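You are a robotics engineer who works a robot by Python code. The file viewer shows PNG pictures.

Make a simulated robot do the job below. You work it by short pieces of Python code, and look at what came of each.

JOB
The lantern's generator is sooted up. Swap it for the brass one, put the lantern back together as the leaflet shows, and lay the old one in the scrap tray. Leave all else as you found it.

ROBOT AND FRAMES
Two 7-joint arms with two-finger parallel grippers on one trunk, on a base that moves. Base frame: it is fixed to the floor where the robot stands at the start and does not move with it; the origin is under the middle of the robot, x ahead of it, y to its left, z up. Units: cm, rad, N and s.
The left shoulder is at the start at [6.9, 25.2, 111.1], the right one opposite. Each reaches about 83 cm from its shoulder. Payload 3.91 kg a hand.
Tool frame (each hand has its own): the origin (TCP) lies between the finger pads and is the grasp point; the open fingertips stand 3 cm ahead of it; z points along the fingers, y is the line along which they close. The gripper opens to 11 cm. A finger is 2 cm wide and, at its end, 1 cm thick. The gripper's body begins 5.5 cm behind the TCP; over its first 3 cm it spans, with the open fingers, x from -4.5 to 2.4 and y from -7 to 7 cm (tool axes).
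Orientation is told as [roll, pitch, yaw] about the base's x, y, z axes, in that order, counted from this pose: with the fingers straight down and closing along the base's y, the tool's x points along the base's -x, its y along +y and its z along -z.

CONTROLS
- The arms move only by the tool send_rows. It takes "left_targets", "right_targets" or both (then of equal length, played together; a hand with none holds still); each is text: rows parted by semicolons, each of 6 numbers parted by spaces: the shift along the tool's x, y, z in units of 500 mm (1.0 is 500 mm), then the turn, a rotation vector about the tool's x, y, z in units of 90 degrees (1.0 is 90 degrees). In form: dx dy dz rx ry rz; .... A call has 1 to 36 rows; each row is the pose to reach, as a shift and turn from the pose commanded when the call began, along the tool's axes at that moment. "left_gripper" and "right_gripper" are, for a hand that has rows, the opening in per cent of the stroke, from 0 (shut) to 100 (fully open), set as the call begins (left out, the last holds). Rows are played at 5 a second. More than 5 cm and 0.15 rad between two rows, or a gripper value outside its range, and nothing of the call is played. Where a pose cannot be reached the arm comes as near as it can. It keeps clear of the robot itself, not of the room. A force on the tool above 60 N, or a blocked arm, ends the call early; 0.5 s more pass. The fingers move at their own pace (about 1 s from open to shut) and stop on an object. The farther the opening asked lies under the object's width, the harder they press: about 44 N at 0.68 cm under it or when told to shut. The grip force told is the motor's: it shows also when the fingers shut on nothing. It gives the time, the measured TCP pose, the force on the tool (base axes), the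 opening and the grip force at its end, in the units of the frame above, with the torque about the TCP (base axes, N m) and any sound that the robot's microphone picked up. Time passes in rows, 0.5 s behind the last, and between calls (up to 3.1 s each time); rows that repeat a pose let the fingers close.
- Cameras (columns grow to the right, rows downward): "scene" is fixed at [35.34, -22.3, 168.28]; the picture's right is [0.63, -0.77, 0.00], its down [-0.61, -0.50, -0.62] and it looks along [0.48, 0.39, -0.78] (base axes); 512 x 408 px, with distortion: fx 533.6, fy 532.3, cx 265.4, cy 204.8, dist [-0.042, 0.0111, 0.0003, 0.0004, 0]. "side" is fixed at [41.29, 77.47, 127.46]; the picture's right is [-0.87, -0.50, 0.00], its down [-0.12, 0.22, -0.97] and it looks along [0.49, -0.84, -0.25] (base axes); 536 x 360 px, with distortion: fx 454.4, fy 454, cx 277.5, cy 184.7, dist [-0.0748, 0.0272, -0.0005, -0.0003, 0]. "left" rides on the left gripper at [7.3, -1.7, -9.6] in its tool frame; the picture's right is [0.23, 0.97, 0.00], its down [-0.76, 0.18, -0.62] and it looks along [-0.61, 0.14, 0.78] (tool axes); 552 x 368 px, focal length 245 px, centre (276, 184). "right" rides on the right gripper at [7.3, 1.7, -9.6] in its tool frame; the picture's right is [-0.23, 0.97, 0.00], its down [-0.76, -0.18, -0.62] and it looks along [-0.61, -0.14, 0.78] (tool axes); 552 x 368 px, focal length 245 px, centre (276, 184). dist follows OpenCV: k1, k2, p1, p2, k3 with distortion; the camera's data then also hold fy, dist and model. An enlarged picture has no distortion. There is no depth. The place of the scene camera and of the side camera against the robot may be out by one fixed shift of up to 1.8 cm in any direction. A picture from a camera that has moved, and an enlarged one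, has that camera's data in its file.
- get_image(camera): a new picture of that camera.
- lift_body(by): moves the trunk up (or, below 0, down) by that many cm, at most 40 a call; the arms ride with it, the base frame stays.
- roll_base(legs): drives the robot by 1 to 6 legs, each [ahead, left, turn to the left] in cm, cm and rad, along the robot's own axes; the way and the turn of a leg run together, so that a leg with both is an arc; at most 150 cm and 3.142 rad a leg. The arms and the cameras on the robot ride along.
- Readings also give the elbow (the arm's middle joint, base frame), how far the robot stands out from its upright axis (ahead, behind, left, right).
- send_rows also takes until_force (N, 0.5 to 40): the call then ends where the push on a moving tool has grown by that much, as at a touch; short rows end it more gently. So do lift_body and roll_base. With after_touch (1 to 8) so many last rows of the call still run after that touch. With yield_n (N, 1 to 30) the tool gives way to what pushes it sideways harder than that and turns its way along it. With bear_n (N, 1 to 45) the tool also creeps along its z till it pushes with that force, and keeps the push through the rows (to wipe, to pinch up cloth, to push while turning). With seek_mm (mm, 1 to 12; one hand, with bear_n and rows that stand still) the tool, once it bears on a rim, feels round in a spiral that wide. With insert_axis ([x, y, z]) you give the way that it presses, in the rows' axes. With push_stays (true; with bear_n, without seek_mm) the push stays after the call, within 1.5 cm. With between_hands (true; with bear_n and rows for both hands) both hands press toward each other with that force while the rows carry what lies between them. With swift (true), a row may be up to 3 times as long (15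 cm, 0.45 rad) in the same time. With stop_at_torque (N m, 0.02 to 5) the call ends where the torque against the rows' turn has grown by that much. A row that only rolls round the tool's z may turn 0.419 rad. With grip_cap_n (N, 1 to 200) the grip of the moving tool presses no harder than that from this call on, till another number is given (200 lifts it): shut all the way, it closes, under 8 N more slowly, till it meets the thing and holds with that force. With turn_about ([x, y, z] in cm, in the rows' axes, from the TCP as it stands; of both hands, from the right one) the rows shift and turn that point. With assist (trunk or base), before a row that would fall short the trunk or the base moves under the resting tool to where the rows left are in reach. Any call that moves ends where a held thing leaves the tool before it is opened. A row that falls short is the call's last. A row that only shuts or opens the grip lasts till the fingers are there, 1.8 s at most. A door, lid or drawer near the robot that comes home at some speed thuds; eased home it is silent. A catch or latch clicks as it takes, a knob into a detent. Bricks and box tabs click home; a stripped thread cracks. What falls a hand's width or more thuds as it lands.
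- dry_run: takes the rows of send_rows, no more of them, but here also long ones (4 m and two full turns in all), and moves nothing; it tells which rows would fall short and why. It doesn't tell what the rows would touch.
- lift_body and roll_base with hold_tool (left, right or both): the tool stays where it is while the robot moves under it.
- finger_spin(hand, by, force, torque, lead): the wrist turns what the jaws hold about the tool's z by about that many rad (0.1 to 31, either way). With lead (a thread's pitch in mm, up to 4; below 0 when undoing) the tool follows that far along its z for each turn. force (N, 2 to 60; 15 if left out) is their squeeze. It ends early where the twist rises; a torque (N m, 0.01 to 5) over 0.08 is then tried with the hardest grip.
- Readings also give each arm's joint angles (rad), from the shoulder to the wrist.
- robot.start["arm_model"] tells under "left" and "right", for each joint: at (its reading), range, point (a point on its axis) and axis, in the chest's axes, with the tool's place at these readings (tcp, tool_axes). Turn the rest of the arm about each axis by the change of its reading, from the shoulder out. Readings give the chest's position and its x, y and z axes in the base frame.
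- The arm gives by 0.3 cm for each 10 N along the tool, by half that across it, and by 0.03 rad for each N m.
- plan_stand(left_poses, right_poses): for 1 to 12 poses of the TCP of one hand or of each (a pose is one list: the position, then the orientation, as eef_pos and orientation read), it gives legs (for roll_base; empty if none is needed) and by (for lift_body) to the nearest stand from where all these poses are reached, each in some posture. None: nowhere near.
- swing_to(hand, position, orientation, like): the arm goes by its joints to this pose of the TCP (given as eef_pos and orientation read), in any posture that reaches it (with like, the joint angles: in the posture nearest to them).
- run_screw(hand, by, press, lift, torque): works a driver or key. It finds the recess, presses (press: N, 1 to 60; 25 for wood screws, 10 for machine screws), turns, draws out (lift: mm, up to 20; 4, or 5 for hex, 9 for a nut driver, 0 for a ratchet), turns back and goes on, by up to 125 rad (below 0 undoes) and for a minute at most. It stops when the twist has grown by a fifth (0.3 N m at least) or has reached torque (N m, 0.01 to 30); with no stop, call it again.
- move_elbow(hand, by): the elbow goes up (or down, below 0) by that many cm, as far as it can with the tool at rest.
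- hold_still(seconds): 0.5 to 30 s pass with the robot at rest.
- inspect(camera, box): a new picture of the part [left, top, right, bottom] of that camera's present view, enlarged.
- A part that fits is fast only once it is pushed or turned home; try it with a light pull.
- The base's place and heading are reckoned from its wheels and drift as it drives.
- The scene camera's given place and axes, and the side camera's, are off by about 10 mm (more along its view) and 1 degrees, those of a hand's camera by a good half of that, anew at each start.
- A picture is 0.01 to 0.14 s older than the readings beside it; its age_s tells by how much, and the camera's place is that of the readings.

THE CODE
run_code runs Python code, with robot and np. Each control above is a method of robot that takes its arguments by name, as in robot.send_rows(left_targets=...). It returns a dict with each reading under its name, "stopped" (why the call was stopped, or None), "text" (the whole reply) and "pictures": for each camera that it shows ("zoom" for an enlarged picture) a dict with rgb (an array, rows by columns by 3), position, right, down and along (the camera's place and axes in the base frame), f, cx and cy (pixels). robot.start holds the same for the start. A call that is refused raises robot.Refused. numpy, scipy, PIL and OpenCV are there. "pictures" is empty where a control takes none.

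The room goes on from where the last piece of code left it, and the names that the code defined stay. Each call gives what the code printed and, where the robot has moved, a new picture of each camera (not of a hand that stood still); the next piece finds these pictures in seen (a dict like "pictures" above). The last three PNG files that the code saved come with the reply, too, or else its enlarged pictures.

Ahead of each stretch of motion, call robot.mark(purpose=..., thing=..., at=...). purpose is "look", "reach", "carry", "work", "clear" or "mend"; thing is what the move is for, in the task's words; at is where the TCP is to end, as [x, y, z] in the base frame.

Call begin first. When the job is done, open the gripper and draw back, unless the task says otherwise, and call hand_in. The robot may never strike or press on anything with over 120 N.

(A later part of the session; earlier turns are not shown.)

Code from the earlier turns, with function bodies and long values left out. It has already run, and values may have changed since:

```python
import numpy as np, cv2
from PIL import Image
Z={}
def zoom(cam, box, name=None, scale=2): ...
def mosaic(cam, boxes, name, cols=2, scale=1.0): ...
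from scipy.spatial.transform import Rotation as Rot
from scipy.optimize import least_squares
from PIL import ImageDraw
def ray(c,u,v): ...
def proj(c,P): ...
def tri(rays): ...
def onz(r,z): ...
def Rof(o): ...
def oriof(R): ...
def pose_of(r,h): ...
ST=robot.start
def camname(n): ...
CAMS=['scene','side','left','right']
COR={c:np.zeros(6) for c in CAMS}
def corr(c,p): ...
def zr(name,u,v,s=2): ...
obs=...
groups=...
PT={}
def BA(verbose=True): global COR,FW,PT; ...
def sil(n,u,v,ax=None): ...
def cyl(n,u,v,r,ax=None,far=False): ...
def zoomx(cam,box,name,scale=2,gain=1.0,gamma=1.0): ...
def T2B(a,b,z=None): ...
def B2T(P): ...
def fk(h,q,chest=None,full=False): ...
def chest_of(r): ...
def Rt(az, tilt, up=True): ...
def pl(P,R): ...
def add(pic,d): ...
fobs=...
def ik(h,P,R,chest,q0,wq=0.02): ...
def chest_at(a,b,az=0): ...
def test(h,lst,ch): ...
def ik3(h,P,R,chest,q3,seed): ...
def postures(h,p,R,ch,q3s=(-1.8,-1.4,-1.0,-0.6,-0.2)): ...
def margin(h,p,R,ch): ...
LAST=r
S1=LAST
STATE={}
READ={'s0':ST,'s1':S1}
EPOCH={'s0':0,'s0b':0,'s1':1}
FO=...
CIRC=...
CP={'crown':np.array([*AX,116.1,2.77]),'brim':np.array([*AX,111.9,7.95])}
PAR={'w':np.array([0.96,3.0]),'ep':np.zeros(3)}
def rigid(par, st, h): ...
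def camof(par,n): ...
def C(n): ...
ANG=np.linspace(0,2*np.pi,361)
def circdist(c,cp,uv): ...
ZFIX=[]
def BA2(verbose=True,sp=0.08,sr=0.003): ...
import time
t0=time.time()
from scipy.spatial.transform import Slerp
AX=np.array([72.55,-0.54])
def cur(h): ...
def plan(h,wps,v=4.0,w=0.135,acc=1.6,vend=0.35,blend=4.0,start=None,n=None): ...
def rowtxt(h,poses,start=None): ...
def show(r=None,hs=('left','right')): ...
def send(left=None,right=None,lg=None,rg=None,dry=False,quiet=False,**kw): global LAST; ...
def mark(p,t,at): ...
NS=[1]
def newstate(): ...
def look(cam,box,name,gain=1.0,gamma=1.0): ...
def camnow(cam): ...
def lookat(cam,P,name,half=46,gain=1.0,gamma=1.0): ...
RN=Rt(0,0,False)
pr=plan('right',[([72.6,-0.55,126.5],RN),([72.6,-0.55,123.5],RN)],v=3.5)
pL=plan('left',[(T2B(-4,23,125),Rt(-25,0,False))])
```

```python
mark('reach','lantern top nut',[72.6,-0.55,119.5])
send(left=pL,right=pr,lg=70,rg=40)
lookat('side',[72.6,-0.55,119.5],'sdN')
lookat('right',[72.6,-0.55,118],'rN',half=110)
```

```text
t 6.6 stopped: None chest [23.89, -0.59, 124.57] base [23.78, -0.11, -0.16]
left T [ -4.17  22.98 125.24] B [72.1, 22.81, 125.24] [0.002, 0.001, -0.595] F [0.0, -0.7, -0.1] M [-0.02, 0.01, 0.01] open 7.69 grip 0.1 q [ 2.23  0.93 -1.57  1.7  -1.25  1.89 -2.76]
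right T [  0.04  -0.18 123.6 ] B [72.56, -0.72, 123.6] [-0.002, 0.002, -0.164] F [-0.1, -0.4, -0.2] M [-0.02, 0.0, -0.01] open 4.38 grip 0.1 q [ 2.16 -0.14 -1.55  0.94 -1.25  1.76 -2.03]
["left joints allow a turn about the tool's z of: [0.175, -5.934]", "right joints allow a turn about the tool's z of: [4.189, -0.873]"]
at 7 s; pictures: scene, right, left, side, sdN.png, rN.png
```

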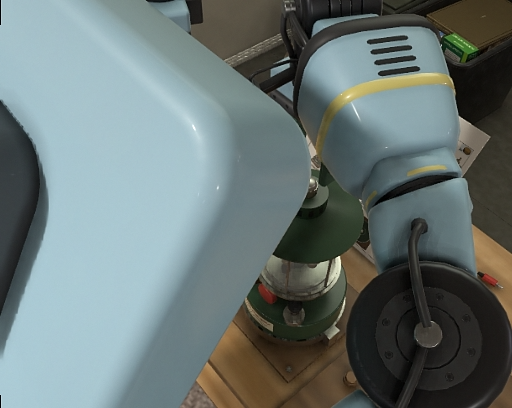

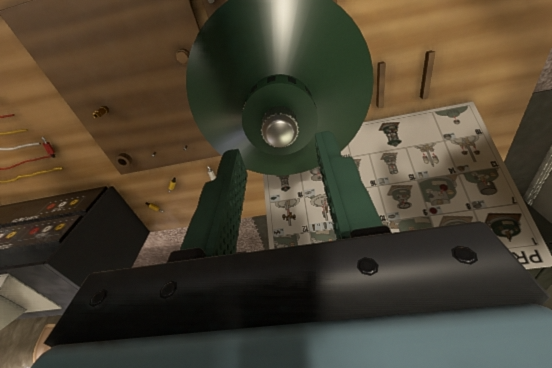

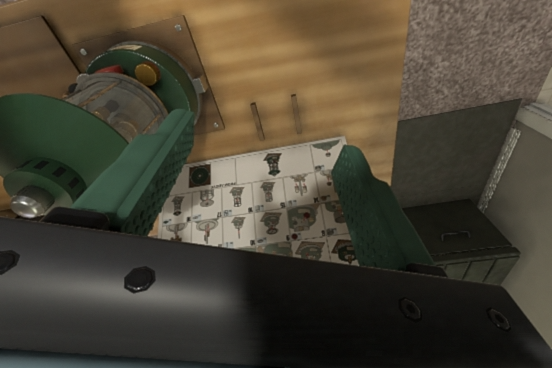

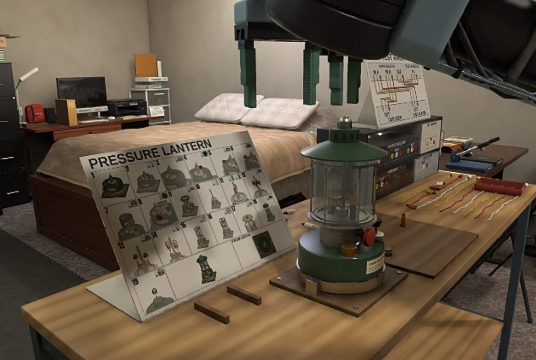

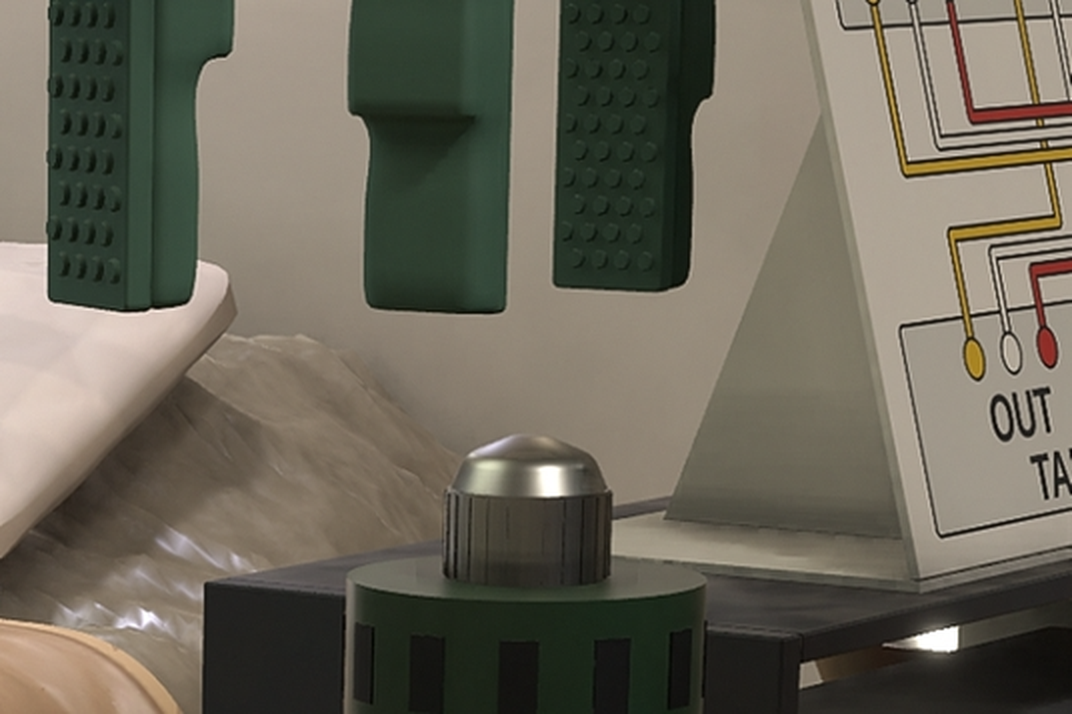

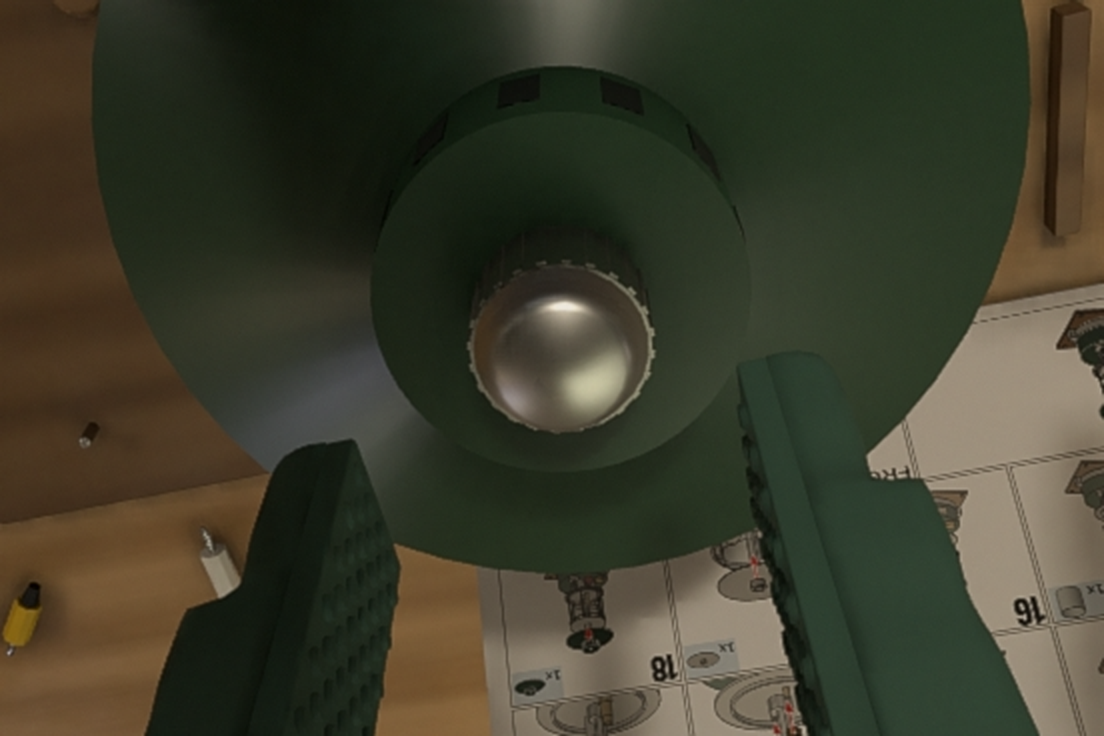

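```python
FO+=[('sdN',553,287,'right',-1,-1),('sdN',660,292,'right',1,-1),('sdN',506,312,'right',1,1),('sdN',48,302,'left',-1,-1),('sdN',127,310,'left',1,-1),
 ('rN',355,440,'right',1,-1),('rN',399,568,'right',-1,-1),('rN',738,364,'right',1,1)]
CIRC['crown']=[a for a in CIRC['crown'] if a!=('sc2',420,184)]+[('rN',371,290),('rN',560,111),('rN',749,280),('rN',560,471),('sdN',346,579),('sdN',707,582),('sdN',527,601)]
CIRC['brim']+=[('rN',92,100),('rN',1029,90),('rN',560,572)]
CIRC['nut']=[('rN',469,347),('rN',655,345),('rN',562,261),('rN',562,434),('sdN',444,490),('sdN',612,491),('sdN',528,498),('sc2',454,216),('sc2',607,216),('sc2',530,270),('lG',680,139)]
CP['nut']=np.array([72.6,-0.55,117.5,1.3])
add('rN',{'sl171':(622,95),'sl201':(519,91),'pin1':(85,442)})
add('sdN',{'sl171':(680,666),'sl81':(426,673),'sl51':(364,663)})
BA2()
```

```text
cost 556.35139619793 319
w [0.95 3.  ] [0.01 0.05]
ep [ 0.28  0.01 -0.  ] [0.1  0.14 0.  ]
cscene [ 1.07  0.75 -0.5 ] [ 0.06  0.34 -1.36] [0.08]
cside [ 0.68 -0.44  1.77] [-0.45 -0.47  0.21] [0.]
cleft [0.39 0.05 1.42] [-0.13  0.33  0.09] [-0.26]
cright [-0.35 -0.07 -0.22] [ 0.49  0.85 -0.49] [0.21]
pbFL [65.41  9.39 87.61] [0.1  0.09 0.14]
pbFR [62.62 -7.45 87.61] [0.1  0.1  0.14]
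pbBL [82.19  6.59 87.6 ] [0.12 0.11 0.14]
pbBR [ 79.4  -10.2   87.62] [0.13 0.11 0.14]
ppeg [ 67.51 -15.7   88.54] [0.11 0.11 0.14]
pbrdFL [56.38 -9.94 86.98] [0.12 0.11 0.15]
pbrdBR [ 83.07 -44.23  86.98] [0.21 0.23 0.15]
pgen [ 69.74 -35.39  90.36] [0.14 0.17 0.16]
ocrown [ 72.49  -0.46 116.35   2.78] [0.06 0.06 0.07 0.01]
obrim [ 72.48  -0.42 112.05   7.92] [0.07 0.07 0.1  0.03]
hs0bright [ 0.04 -0.03 -0.07] [-0.12  0.   -0.01] []
hs0right [0.   0.03 0.2 ] [-0.28 -0.2  -0.06] []
hs1right [-0.08  0.06  0.05] [-0.32 -0.1  -0.1 ] []
hs0bleft [-0.   -0.03 -0.21] [ 0.2   0.17 -0.06] []
hs0left [-0.04  0.03  0.15] [-0.03 -0.09 -0.02] []
hs1left [-0.05  0.04  0.05] [ 0.01 -0.04 -0.13] []
onut [ 72.5   -0.51 117.7    1.28] [0.06 0.07 0.08 0.02]
hs2right [ 0.11 -0.14 -0.05] [0.65 0.41 1.21] []
hs2left [ 0.02  0.02 -0.12] [ 0.04 -0.    0.01] []
[('plFR', 'sc1', [1.0, 5.0]), ('plFR', 'rA', [4.0, -0.0]), ('pin1', 'rN', [138.0, -26.0]), ('sl171', 'rN', [-90.0, -6.0]), ('sl201', 'rN', [-71.0, 44.0]), ('f', 'rF1', [13.0, -1.0]), ('f', 'rF1', [12.0, -3.0]), ('f', 'sdF', [-5.0, 2.0]), ('f', 'sdF3', [-4.0, 0.0]), ('f', 'sdN', [10.0, -2.0]), ('f', 'rN', [-15.0, 2.0]), ('crown', 'rN', [3.0, -1.0, -7.0, -2.0]), ('brim', 'rN', [-0.0, 2.0, -5.0]), ('nut', 'sc2', [6.0, -2.0, -5.0])]
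at 7 s; pictures: none, as the robot has not moved
```

```python
for k in ['pin1','sl171','sl201']: obs[k]=[a for a in obs[k] if a[0]!='rN']
add('rN',{'sl171':(519,91)})
print([ (proj(C('rN'),PT[k])*2).round() for k in ['pin1','pin2','pin3']])
PAR['hs2right']=np.zeros(6)
BA2()
print([ (proj(C('rN'),PT[k])*2).round() for k in ['pin1','pin2','pin3']])
```

```text
[array([[223., 416.]]), array([[ 56., 447.]]), array([[-109.,  477.]])]
cost 89.97441107631636 315
w [0.96 3.  ] [0.01 0.05]
ep [ 0.19 -0.04 -0.  ] [0.1  0.13 0.  ]
cscene [ 1.27  0.83 -0.85] [ 0.06  0.22 -1.38] [0.08]
cside [ 0.74 -0.4   1.43] [-0.46 -0.53  0.16] [-0.05]
cleft [0.38 0.05 1.43] [-0.1   0.38  0.09] [-0.4]
cright [-0.22 -0.12 -0.18] [ 0.34  0.41 -0.53] [-0.05]
pbFL [65.34  9.36 87.46] [0.1  0.09 0.13]
pbFR [62.57 -7.56 87.46] [0.1  0.09 0.13]
pbBL [82.2   6.57 87.45] [0.12 0.1  0.13]
pbBR [ 79.41 -10.31  87.46] [0.12 0.1  0.14]
ppeg [ 67.48 -15.84  88.39] [0.11 0.1  0.14]
pbrdFL [ 56.28 -10.04  86.86] [0.11 0.1  0.14]
pbrdBR [ 83.11 -44.53  86.86] [0.21 0.22 0.15]
pgen [ 69.73 -35.61  90.24] [0.14 0.16 0.15]
ocrown [ 72.51  -0.54 116.31   2.78] [0.05 0.06 0.07 0.01]
obrim [ 72.5   -0.51 111.98   7.96] [0.06 0.06 0.1  0.03]
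hs0bright [ 0.04 -0.   -0.11] [0.05 0.1  0.08] []
hs0right [0.01 0.03 0.12] [-0.11 -0.09 -0.01] []
hs1right [-0.05  0.01  0.04] [-0.12 -0.04  0.07] []
hs0bleft [ 0.   -0.04 -0.17] [ 0.19  0.18 -0.11] []
hs0left [-0.05  0.01  0.15] [-0.04 -0.08 -0.06] []
hs1left [-0.04  0.01  0.07] [ 0.01 -0.04 -0.07] []
onut [ 72.51  -0.52 117.7    1.29] [0.05 0.06 0.08 0.02]
hs2right [ 0.07 -0.02 -0.02] [-0.08  0.08  0.01] []
hs2left [ 0.01  0.01 -0.1 ] [0.04 0.   0.01] []
[('plFR', 'sc1', [1.0, 5.0]), ('f', 'rF1', [12.0, -1.0]), ('f', 'rF1', [12.0, -3.0]), ('f', 'sdF', [-5.0, 2.0]), ('f', 'sdF3', [-4.0, 1.0]), ('f', 'sdN', [4.0, 1.0]), ('f', 'rN', [-4.0, -1.0]), ('f', 'rN', [-17.0, 2.0])]
[array([[246., 410.]]), array([[ 82., 444.]]), array([[-78., 476.]])]
at 7 s; pictures: none, as the robot has not moved
```

```python
def overlay(name,lines=(),pts=(),gain=1.0,out=None):
    c=C(name); im=np.clip(c['rgb']*float(gain),0,255).astype(np.uint8); im=Image.fromarray(im); im=im.resize((im.width*2,im.height*2),Image.LANCZOS); d=ImageDraw.Draw(im)
    for L in lines: d.line([tuple(p) for p in proj(c,np.array(L))*2],fill=(255,255,0),width=1)
    for P in pts:
        u,v=proj(c,P)[0]*2; d.line([(u-6,v),(u+6,v)],fill=(255,0,255)); d.line([(u,v-6),(u,v+6)],fill=(255,0,255))
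    im.save((out or name)+'.png')
def circ(c,z,r): return np.c_[c[0]+r*np.cos(ANG),c[1]+r*np.sin(ANG),np.full(361,z)]
def pads(h,r=None):
    r=r or LAST; p,R=pose_of(r,h); o=r[h+'_opening']/2
    return [[p+R@[x,s*o,z] for x,z in[(-.96,0),(-.96,3),(.96,3),(.96,0)]] for s in(-1,1)]
look('right',[195,115,365,228],'rN2'); overlay('rN2',pads('right'),gain=2.5)
overlay('rF1',pads('right',ST),gain=2)
overlay('sdN',pads('right')+pads('left'),gain=1.5)
```

```text
at 7 s; pictures: rN2.png, rF1.png, sdN.png
```

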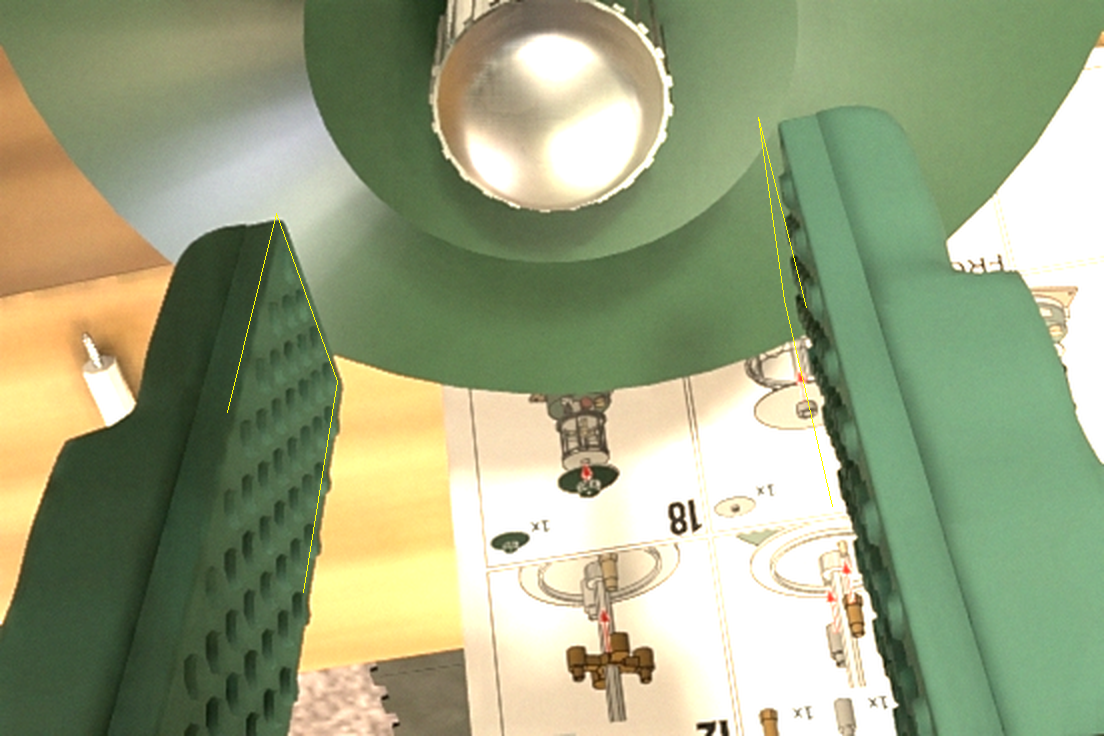

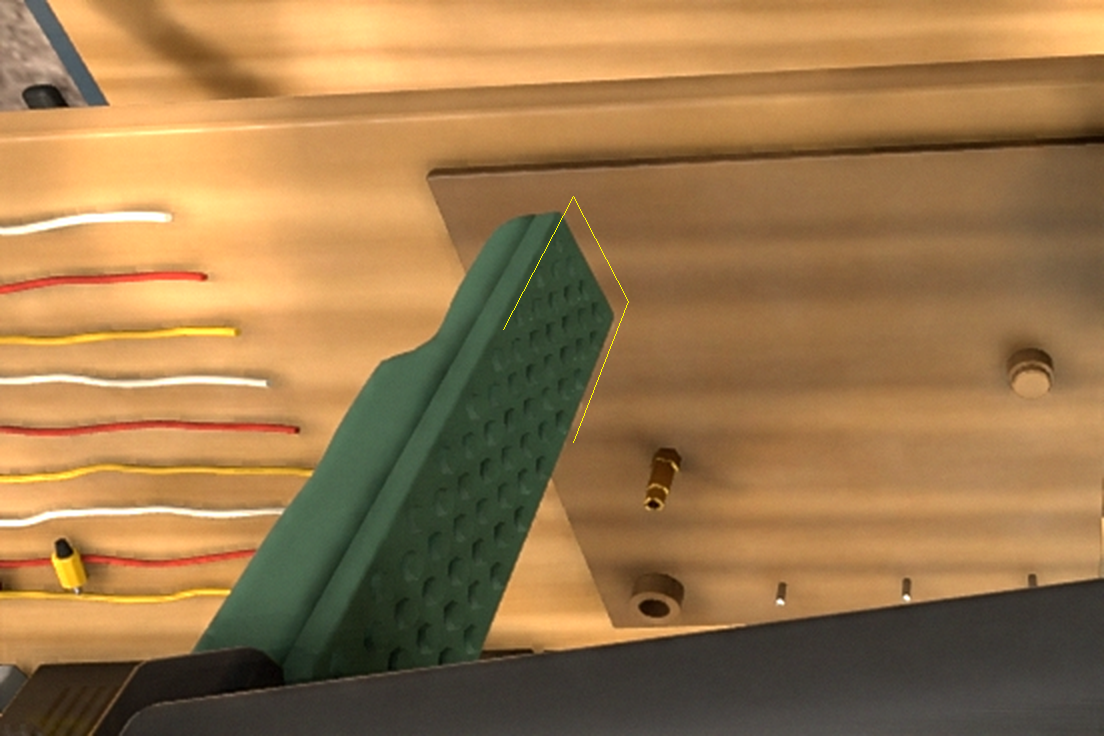

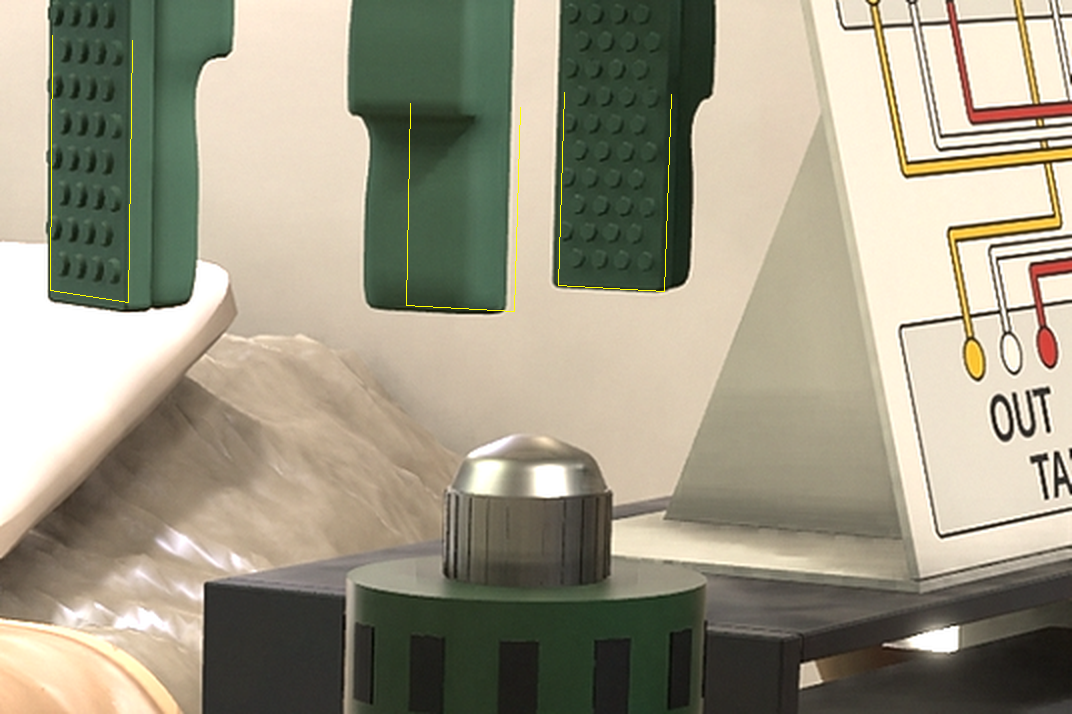

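```python
import inspect as _i
PAR['w']=np.r_[PAR['w'],0.08]
def BA2(verbose=True,sp=0.08,sr=0.002,only=None):
    for n in obs:
        if n not in PT:
            rs=[zr(*a) for a in obs[n]]; PT[n]=tri(rs)[0]
    for n in obs: PAR['p'+n]=PT[n]
    for n in CIRC: PAR['o'+n]=CP[n]
    for n in {a[0] for o in list(obs.values())+list(CIRC.values()) for a in o}:
        if camname(n) in('left','right'): PAR.setdefault('h'+STATE[n]+camname(n),np.zeros(6))
    for f in FO: PAR.setdefault('h'+STATE[f[0]]+f[3],np.zeros(6))
    keys=list(PAR); off=np.cumsum([0]+[len(PAR[k]) for k in keys])
    un=lambda x:{k:x[off[i]:off[i+1]] for i,k in enumerate(keys)}
    bypic={}
    for n in obs:
        for a in obs[n]: bypic.setdefault(a[0],[]).append((n,a[1],a[2]))
    def res(x,lab=None):
        par=un(x); cc={}; out=[]
        def G(n):
            if n not in cc: cc[n]=camof(par,n)
            return cc[n]
        for pic,l in bypic.items():
            e=proj(G(pic),np.array([par['p'+a[0]] for a in l]))*2-np.array([a[1:] for a in l]); out.append(e.ravel()/1.5)
            if lab is not None: lab+=[(a[0],pic,ee) for a,ee in zip(l,e)]
        for n,u,v,h,sx,sy in FO:
            st=STATE[n]; p,R=pose_of(READ[st],h); A,t=rigid(par,st,h)
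            e=proj(G(n),A@(p+R@[sx*par['w'][0],sy*(READ[st][h+'_opening']/2+par['w'][2]),par['w'][1]])+t)[0]*2-[u,v]; out.append(e/2.2)
            if lab is not None: lab.append(('f',n,e))
        for k,l in CIRC.items():
            for pic in sorted({a[0] for a in l}):
                e=circdist(G(pic),par['o'+k],np.array([a[1:] for a in l if a[0]==pic],float)); out.append(e/2.2)
                if lab is not None: lab.append((k,pic,e))
        for g in groups:
            z=np.array([par['p'+n][2] for n in g]); out.append((z-z.mean())/0.03)
        for n,z,s in ZFIX: out.append([(par[n][2]-z)/s])
        for k in keys:
            v=par[k]
            if k[0]=='c':
                s=(1.4,0.017,0.003) if k[1]=='s' else (0.6,0.009,0.005)
                out+=[v[:3]/s[0]/[1,1,1.5],v[3:6]/s[1],[v[6]/s[2]]]
            if k[0]=='h': out+=[v[:3]/sp,v[3:]/sr]
        out+=[(par['w']-[1.0,3,0.08])/[0.1,0.05,0.1],par['ep']/[0.7,0.7,0.01]]
        return np.concatenate(out)
    s=least_squares(res,np.concatenate([PAR[k] for k in keys]),loss='soft_l1',f_scale=2,x_scale='jac',max_nfev=12)
    PAR.update(un(s.x)); sd=un(np.sqrt(np.diag(np.linalg.pinv(s.jac.T@s.jac))))
    for n in obs: PT[n]=PAR['p'+n]
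    for n in CIRC: CP[n]=PAR['o'+n]
    lab=[]; res(s.x,lab)
    if verbose:
        print('cost',s.cost,len(s.fun)-len(s.x))
        for k in keys:
            v=PAR[k]
            if k[0] in 'ch': print(k,v[:3],np.degrees(v[3:6]),v[6:]*100)
            elif k[0]!='p' or k[1:] in('bFL','bFR','bBL','bBR','gen','brdFL','brdBR','peg'): print(k,v,sd[k])
        print([(a,b,e.round(0).tolist()) for a,b,e in lab if np.abs(e).max()>3.5])
add('rN',{'pin2':(85,442)})
BA2()
```

```text
cost 108.88936325199154 317
w [0.97 3.   0.06] [0.01 0.05 0.02]
ep [ 0.06  0.02 -0.  ] [0.1  0.11 0.  ]
cscene [ 1.23  0.83 -1.2 ] [ 0.04  0.2  -1.37] [0.08]
cside [ 0.71 -0.34  1.08] [-0.45 -0.51  0.13] [-0.09]
cleft [0.38 0.09 1.29] [-0.05  0.4   0.13] [-0.23]
cright [-0.2  -0.09 -0.35] [ 0.35  0.29 -0.58] [0.05]
pbFL [65.25  9.41 87.34] [0.09 0.08 0.13]
pbFR [62.46 -7.58 87.34] [0.1  0.08 0.13]
pbBL [82.18  6.61 87.33] [0.11 0.09 0.13]
pbBR [ 79.37 -10.36  87.34] [0.11 0.1  0.13]
ppeg [ 67.4  -15.91  88.27] [0.1  0.09 0.13]
pbrdFL [ 56.15 -10.06  86.76] [0.11 0.09 0.13]
pbrdBR [ 83.07 -44.72  86.76] [0.18 0.2  0.14]
pgen [ 69.65 -35.75  90.16] [0.12 0.15 0.14]
ocrown [ 72.47  -0.55 116.32   2.79] [0.05 0.05 0.07 0.01]
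obrim [ 72.44  -0.52 111.99   8.  ] [0.06 0.06 0.09 0.03]
hs0bright [ 0.03  0.01 -0.13] [0.05 0.08 0.06] []
hs0right [ 0.01 -0.    0.09] [-0.07 -0.04 -0.02] []
hs1right [-0.07 -0.05  0.02] [-0.06 -0.03  0.07] []
hs0bleft [ 0.   -0.02 -0.13] [ 0.16  0.16 -0.07] []
hs0left [-0.05  0.02  0.14] [-0.03 -0.09 -0.03] []
hs1left [-0.03  0.04  0.1 ] [-0.01 -0.02 -0.04] []
onut [ 72.47  -0.52 117.71   1.3 ] [0.05 0.06 0.07 0.01]
hs2right [ 0.05 -0.01 -0.  ] [-0.09  0.03 -0.  ] []
hs2left [ 0.05  0.03 -0.09] [0.02 0.   0.01] []
[('plFR', 'sc1', [1.0, 5.0]), ('f', 'rF1', [13.0, -1.0]), ('f', 'rF1', [13.0, -3.0]), ('f', 'sdF', [-5.0, 1.0]), ('f', 'sdF3', [-4.0, 1.0]), ('f', 'rN', [-6.0, -1.0]), ('f', 'rN', [-13.0, 1.0])]
at 7 s; pictures: none, as the robot has not moved
```

```python
def camtool(n):
    h=camname(n); p,R=pose_of(READ[STATE[n]],h); c=Z[n]
    return R.T@(np.array(c['position'])-p), R.T@np.array([c['right'],c['down'],c['along']]).T
np.set_printoptions(precision=3)
for n in ['rA','rF1','rF2','rC','rG','rN','rN2','lA','lC','lG']:
    p,A=camtool(n); print(n,p,A[:,0],A[:,2],Z[n]['f'])
for st in READ:
    if 'pictures' in READ[st]: print(st,list(READ[st]['pictures']))
r=robot.get_image(camera='right'); print({k:v for k,v in r.items() if k!='pictures'})
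c=LAST['pictures'].get('right')
if c: 
    p,R=cur('right'); print(R.T@(c['position']-p))
```

```text
rA [ 7.43   1.559 -9.619] [-0.226  0.974  0.001] [-0.607 -0.142  0.782] 645.0
rF1 [ 7.43   1.559 -9.619] [-0.226  0.974  0.001] [-0.607 -0.142  0.782] 531.2
rF2 [ 7.43   1.559 -9.619] [-0.226  0.974  0.001] [-0.607 -0.142  0.782] 645.0
rC [ 7.43   1.66  -9.593] [-0.227  0.974  0.002] [-0.606 -0.143  0.782] 582.6
rG [ 7.293  1.619 -9.573] [-0.227  0.974 -0.001] [-0.607 -0.141  0.782] 475.2
rN [ 7.376  1.743 -9.599] [-0.227  0.974 -0.001] [-0.608 -0.141  0.782] 614.3
rN2 [ 7.376  1.743 -9.599] [-0.227  0.974 -0.001] [-0.608 -0.141  0.782] 796.7
lA [ 7.202 -1.802 -9.466] [ 0.227  0.974 -0.002] [-0.607  0.143  0.782] 430.0
lC [ 7.302 -1.861 -9.462] [0.228 0.974 0.001] [-0.607  0.141  0.782] 451.5
lG [ 7.279 -1.729 -9.633] [0.228 0.974 0.002] [-0.606  0.14   0.783] 645.0
s0 ['scene', 'right', 'left', 'side']
s1 []
s2 []
{'stopped': None, 'text': 'taken', 'taken': ''}
at 7 s; pictures: none, as the robot has not moved
```

```python
def mountR(h):
    s=1 if h=='right' else -1
    al=np.array([-0.6068,-0.1414*s,0.7822]); al/=np.linalg.norm(al); ri=np.array([-0.227*s,0.9739,0]); ri-=al*(ri@al); ri/=np.linalg.norm(ri)
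    return np.c_[ri,np.cross(al,ri),al]
MOUNT=np.array([7.33,1.70,-9.57])
def tcp_from(c,h):
    A=np.array([c['right'],c['down'],c['along']],float).T; U,_,Vt=np.linalg.svd(A); R=U@Vt@mountR(h).T
    return np.array(c['position'])-R@(MOUNT*[1,1 if h=='right' else -1,1]),R
def fixread(r,h,c):
    p,R=tcp_from(c,h); r.setdefault(h+'_raw',(r[h+'_eef_pos'],r[h+'_orientation'])); r[h+'_eef_pos']=[round(float(x),3) for x in p]; r[h+'_R']=R
def pose_of(r,h): return np.array(r[h+'_eef_pos'],float), r.get(h+'_R',Rof(r[h+'_orientation']))
for st,h,n in [('s0','right','rA'),('s0','left','lA'),('s0b','right','rC'),('s0b','left','lC'),('s1','right','rG'),('s1','left','lG'),('s2','right','rN')]: fixread(READ[st],h,Z[n])
fixread(LAST,'left',robot.get_image(camera='left')['pictures']['left'])
for st in READ:
    for h in ('left','right'):
        r=READ[st]; s=''
        if 'chest position' in r: s=fk(h,r[h+'_joint angles'],chest_of(r))[0]
        print(st,h,r[h+'_raw'],r[h+'_eef_pos'],oriof(r[h+'_R']),s)
np.set_printoptions(precision=2)
BA2()
```

```text
s0 left ([52.12, 17.22, 115.14], [-0.002, 0.0, 0.001]) [52.253, 17.14, 115.044] [ 0.    -0.001  0.001] [ 52.106  17.258 115.186]
s0 right ([40.98, -13.74, 116.72], [0.002, 0.001, 0.0]) [40.889, -13.892, 116.778] [0.    0.    0.001] [ 40.957 -13.854 116.778]
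s1 left ([77.97, 7.94, 126.91], [-0.001, -0.002, -0.162]) [78.009, 7.889, 126.967] [-0.003 -0.002 -0.161] [ 77.903   7.971 126.847]
s1 right ([61.87, -20.83, 128.59], [-0.002, 0.0, -0.163]) [61.897, -20.912, 128.595] [-0.002 -0.    -0.163] [ 61.802 -20.875 128.456]
s0b left ([52.39, 17.29, 127.01], [-0.003, -0.001, 0.001]) [52.427, 17.128, 126.909] [-0.004 -0.002  0.002] 
s0b right ([41.14, -13.95, 128.57], [0, 0.001, 0]) [41.036, -14.013, 128.594] [-0.002  0.001 -0.   ] 
s2 left ([72.1, 22.81, 125.24], [0.002, 0.001, -0.595]) [72.261, 22.806, 125.027] [ 0.002 -0.001 -0.597] [ 72.217  22.897 125.203]
s2 right ([72.56, -0.72, 123.6], [-0.002, 0.002, -0.164]) [72.533, -0.662, 123.634] [-0.001  0.001 -0.164] [ 72.611  -0.587 123.707]
cost 75.11135310930753 317
w [0.97 3.   0.1 ] [0.01 0.05 0.02]
ep [ 0.03  0.09 -0.  ] [0.1  0.11 0.  ]
cscene [ 1.14  0.86 -1.17] [ 0.03  0.33 -1.37] [-0.01]
cside [ 0.58 -0.13  1.06] [-0.34 -0.45  0.15] [-0.13]
cleft [0.3  0.13 1.34] [-0.06  0.34  0.16] [-0.28]
cright [-0.22 -0.13 -0.33] [ 0.27  0.15 -0.61] [0.08]
pbFL [65.31  9.35 87.23] [0.09 0.08 0.12]
pbFR [62.5  -7.67 87.24] [0.1  0.08 0.12]
pbBL [82.28  6.53 87.22] [0.11 0.09 0.12]
pbBR [ 79.45 -10.47  87.23] [0.11 0.09 0.13]
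ppeg [ 67.43 -16.01  88.2 ] [0.1  0.09 0.13]
pbrdFL [ 56.17 -10.14  86.68] [0.11 0.09 0.13]
pbrdBR [ 83.14 -44.92  86.69] [0.18 0.19 0.14]
pgen [ 69.66 -35.88  90.12] [0.12 0.14 0.14]
ocrown [ 72.5   -0.59 116.27   2.8 ] [0.05 0.05 0.07 0.01]
obrim [ 72.49  -0.58 111.92   8.  ] [0.06 0.06 0.09 0.03]
hs0bright [ 0.03  0.01 -0.13] [0.07 0.09 0.04] []
hs0right [ 0.03 -0.02  0.07] [-0.05 -0.03 -0.04] []
hs1right [-0.06 -0.03  0.04] [-0.02 -0.03  0.06] []
hs0bleft [ 0.02  0.01 -0.11] [ 0.14  0.23 -0.09] []
hs0left [-0.1  -0.    0.12] [-0.01 -0.09 -0.  ] []
hs1left [-0.03  0.05  0.01] [-0.01 -0.06 -0.06] []
onut [ 72.5   -0.57 117.66   1.3 ] [0.05 0.05 0.07 0.01]
hs2right [ 0.09 -0.01 -0.05] [-0.04 -0.01 -0.  ] []
hs2left [0.01 0.   0.03] [0.   0.01 0.01] []
[('plFR', 'sc1', [1.0, 5.0]), ('f', 'sdF', [-6.0, 2.0])]
at 7 s; pictures: none, as the robot has not moved
```

```python
def upd(r,hs=('left','right')):
    global LAST
    LAST=r
    for h in hs: fixread(r,h,robot.get_image(camera=h)['pictures'][h])
    return r
def show(r=None,hs=('left','right')):
    r=r or LAST
    print('t',r['time_s'],'stopped:',r['stopped'],'chest',r['chest position'],'base',r['robot x, y, heading'])
    for h in hs:
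        p,R=pose_of(r,h)
        print(h,'T',B2T(p),'B',p,'z',R[:,2].round(3).tolist(),'y',R[:,1].round(3).tolist(),'F',r[h+'_contact_force'],'M',r[h+'_wrist_torque'],'open',r[h+'_opening'],'grip',r[h+'_grasp_force'],'q',np.round(r[h+'_joint angles'],2))
    known=('time_s','left_','right_','trunk','robot x','stands','chest','left joints','right joints')
    ex=[l for l in r['text'].split('\n') if not l.startswith(known) or 'mean' in l]
    if ex: print(ex)
def send(left=None,right=None,lg=None,rg=None,dry=False,quiet=False,**kw):
    a={}
    if left is not None and right is not None:
        n=max(len(left),len(right)); left=list(left)+[left[-1]]*(n-len(left)); right=list(right)+[right[-1]]*(n-len(right))
    if left is not None: a['left_targets']=rowtxt('left',left)
    if right is not None: a['right_targets']=rowtxt('right',right)
    if dry:
        r=robot.dry_run(**a); print('dry',len(left or right),r['text']); return r
    if lg is not None: a['left_gripper']=lg
    if rg is not None: a['right_gripper']=rg
    upd(robot.send_rows(**a,**kw))
    if not quiet: show(hs=[h for h,x in(('left',left),('right',right)) if x is not None])
    return LAST
AX=np.array([72.46,-0.57]); BZ=86.68
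NUT=np.array([72.43,-0.56,119.58])
mark('reach','lantern top nut',NUT)
send(right=plan('right',[(NUT,Rt(-45,0,False))]))
lookat('side',[72.5,-0.55,117.5],'sdN1'); lookat('right',[72.5,-0.55,117.5],'rN1',half=70)
```

```text
t 8.6 stopped: None chest [24.02, -0.74, 124.18] base [23.78, -0.1, -0.16]
right T [ -0.06  -0.07 119.55] B [ 72.39  -0.63 119.55] z [0.001, -0.002, -1.0] y [0.81, 0.586, -0.0] F [0.2, -0.2, 0.7] M [0.0, 0.04, -0.02] open 4.38 grip 0.0 q [ 2.16 -0.1  -1.66  1.05 -1.19  1.64 -1.21]
at 9 s; pictures: scene, right, side, sdN1.png, rN1.png
```

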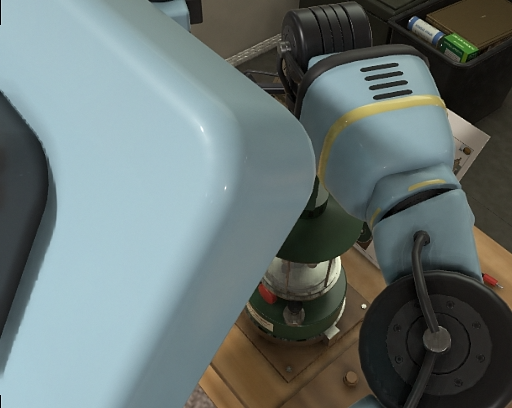

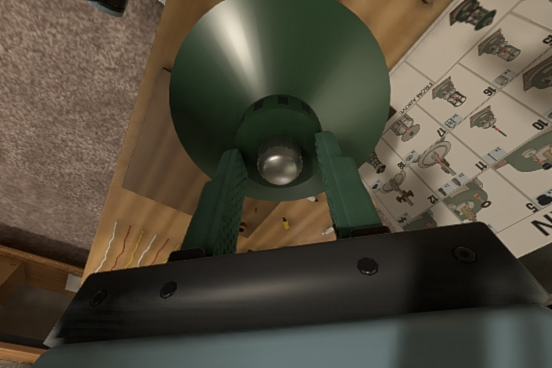

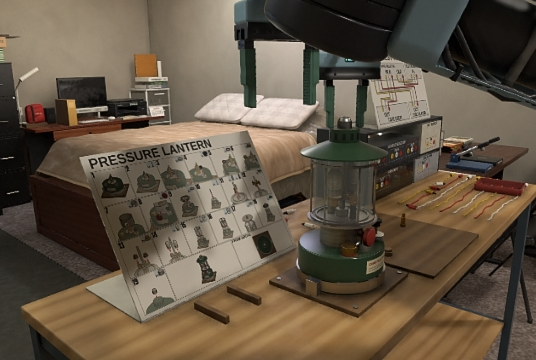

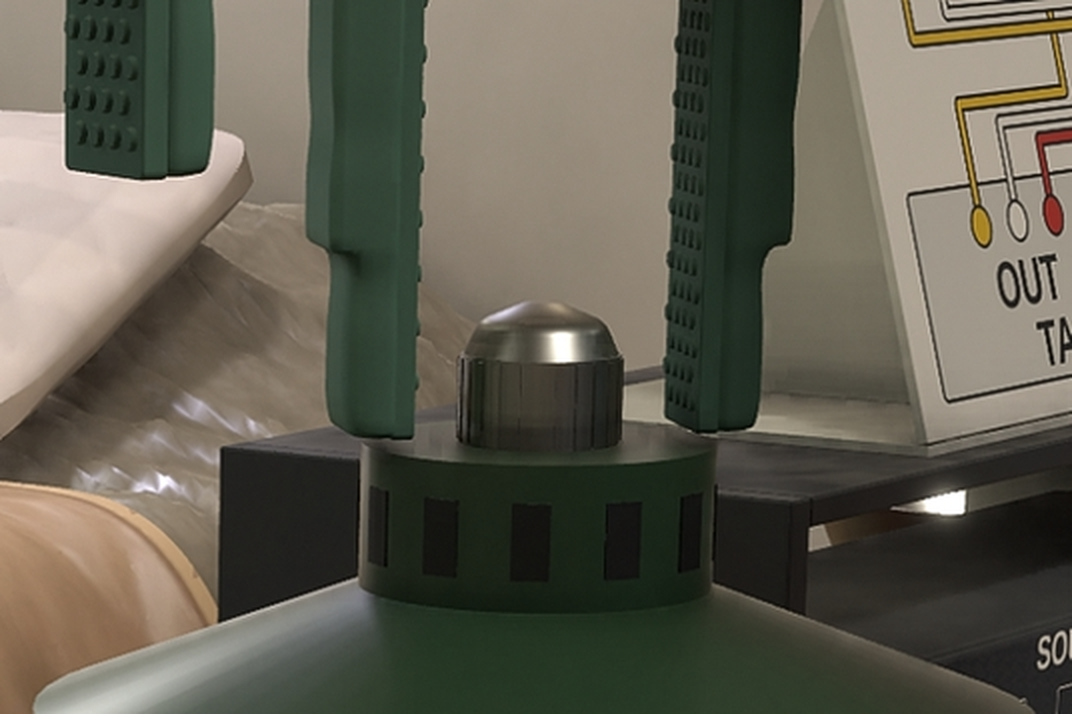

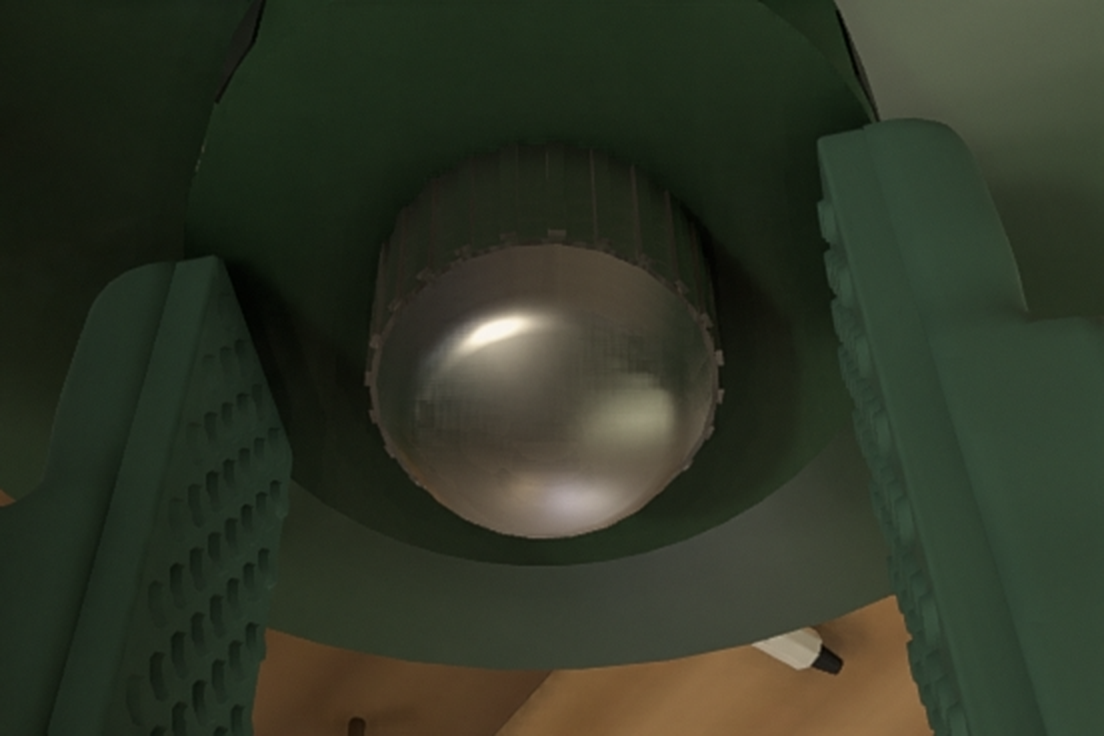

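```python
NUT0=cur('right')
mark('work','lantern top nut',NUT+[0,0,0.5])
upd(robot.finger_spin(hand='right',by=-6.3,force=25,torque=0.6,lead=-1.5)); show(hs=['right'])
look('side',[299,91,391,153],'sdN2')
```

```text
t 38.7 stopped: None chest [24.01, -0.73, 124.18] base [23.78, -0.11, -0.16]
right T [ -0.05  -0.06 119.72] B [ 72.4   -0.62 119.72] z [-0.0, 0.001, -1.0] y [0.795, 0.607, 0.0] F [0.1, 1.3, -0.2] M [-0.01, 0.0, -0.02] open 3.78 grip 0.0 q [ 2.08 -0.1  -1.52  1.04 -1.34  1.73 -1.21]
['left_mean force: [0.06, -0.07, -0.03]', 'right_mean force: [0.0, -0.06, -0.23]', 'fingers rolled: -6.301', 'strokes: 3']
at 39 s; pictures: scene, right, side, sdN2.png
```

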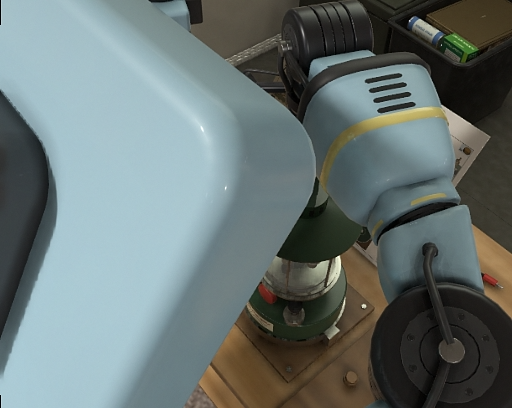

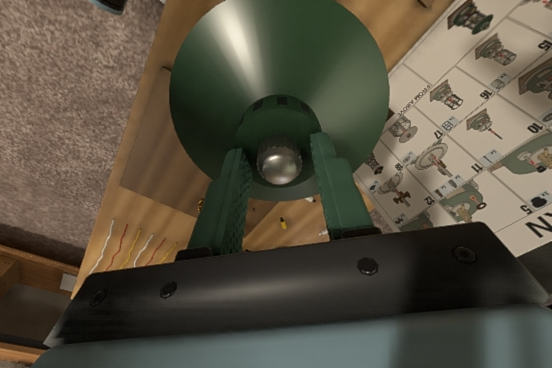

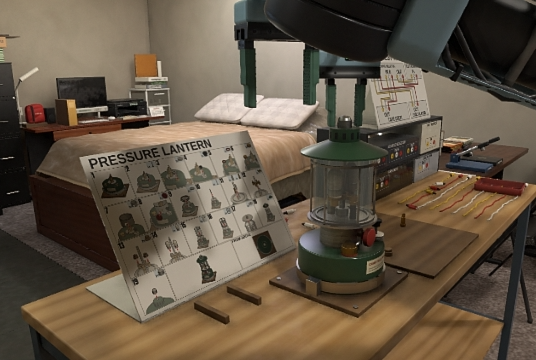

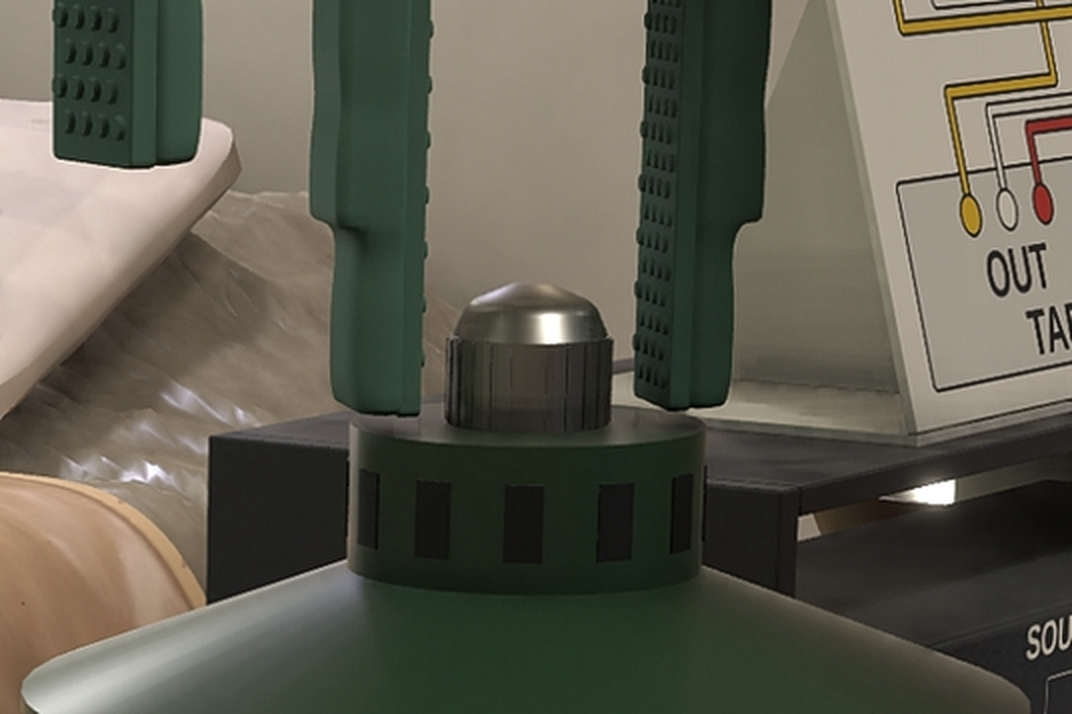

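```python
def warp(src,dst):
    a,b=Z[src],Z[dst]; s=b['f']/a['f']; M=np.array([[s,0,b['cx']-s*a['cx']+0.5*s-0.5],[0,s,b['cy']-s*a['cy']+0.5*s-0.5]])
    return cv2.warpAffine(a['rgb'],M,b['rgb'].shape[1::-1],flags=cv2.INTER_CUBIC)
def flick(a,b,out='cmp',gain=1.5):
    A=warp(a,b).mean(2); B=Z[b]['rgb'].mean(2); im=np.clip(np.dstack([A,B,B])*gain,0,255).astype(np.uint8)
    im=Image.fromarray(im); im.resize((im.width*2,im.height*2),Image.LANCZOS).save(out+'.png')
print([(Z[n]['f'],Z[n]['cx'],Z[n]['cy']) for n in('sdN1','sdN2')])
flick('sdN1','sdN2',gain=2)
look('side',[300,145,390,205],'sdG2',gain=2); flick('sdG','sdG2','cmp2',2)
print(sil('sdN1',541,300),sil('sdN2',531,282),cyl('sdN1',535,461,2.8),cyl('sdN2',525,446,2.8))
```

```text
[(2586.4, -113.0, 543.5), (2589.9, -119.2, 538.4)]
[ -0.06 118.53] [ -0.05 118.63] [110.59 116.36] [110.98 116.42]
at 39 s; pictures: cmp.png, sdG2.png, cmp2.png
```

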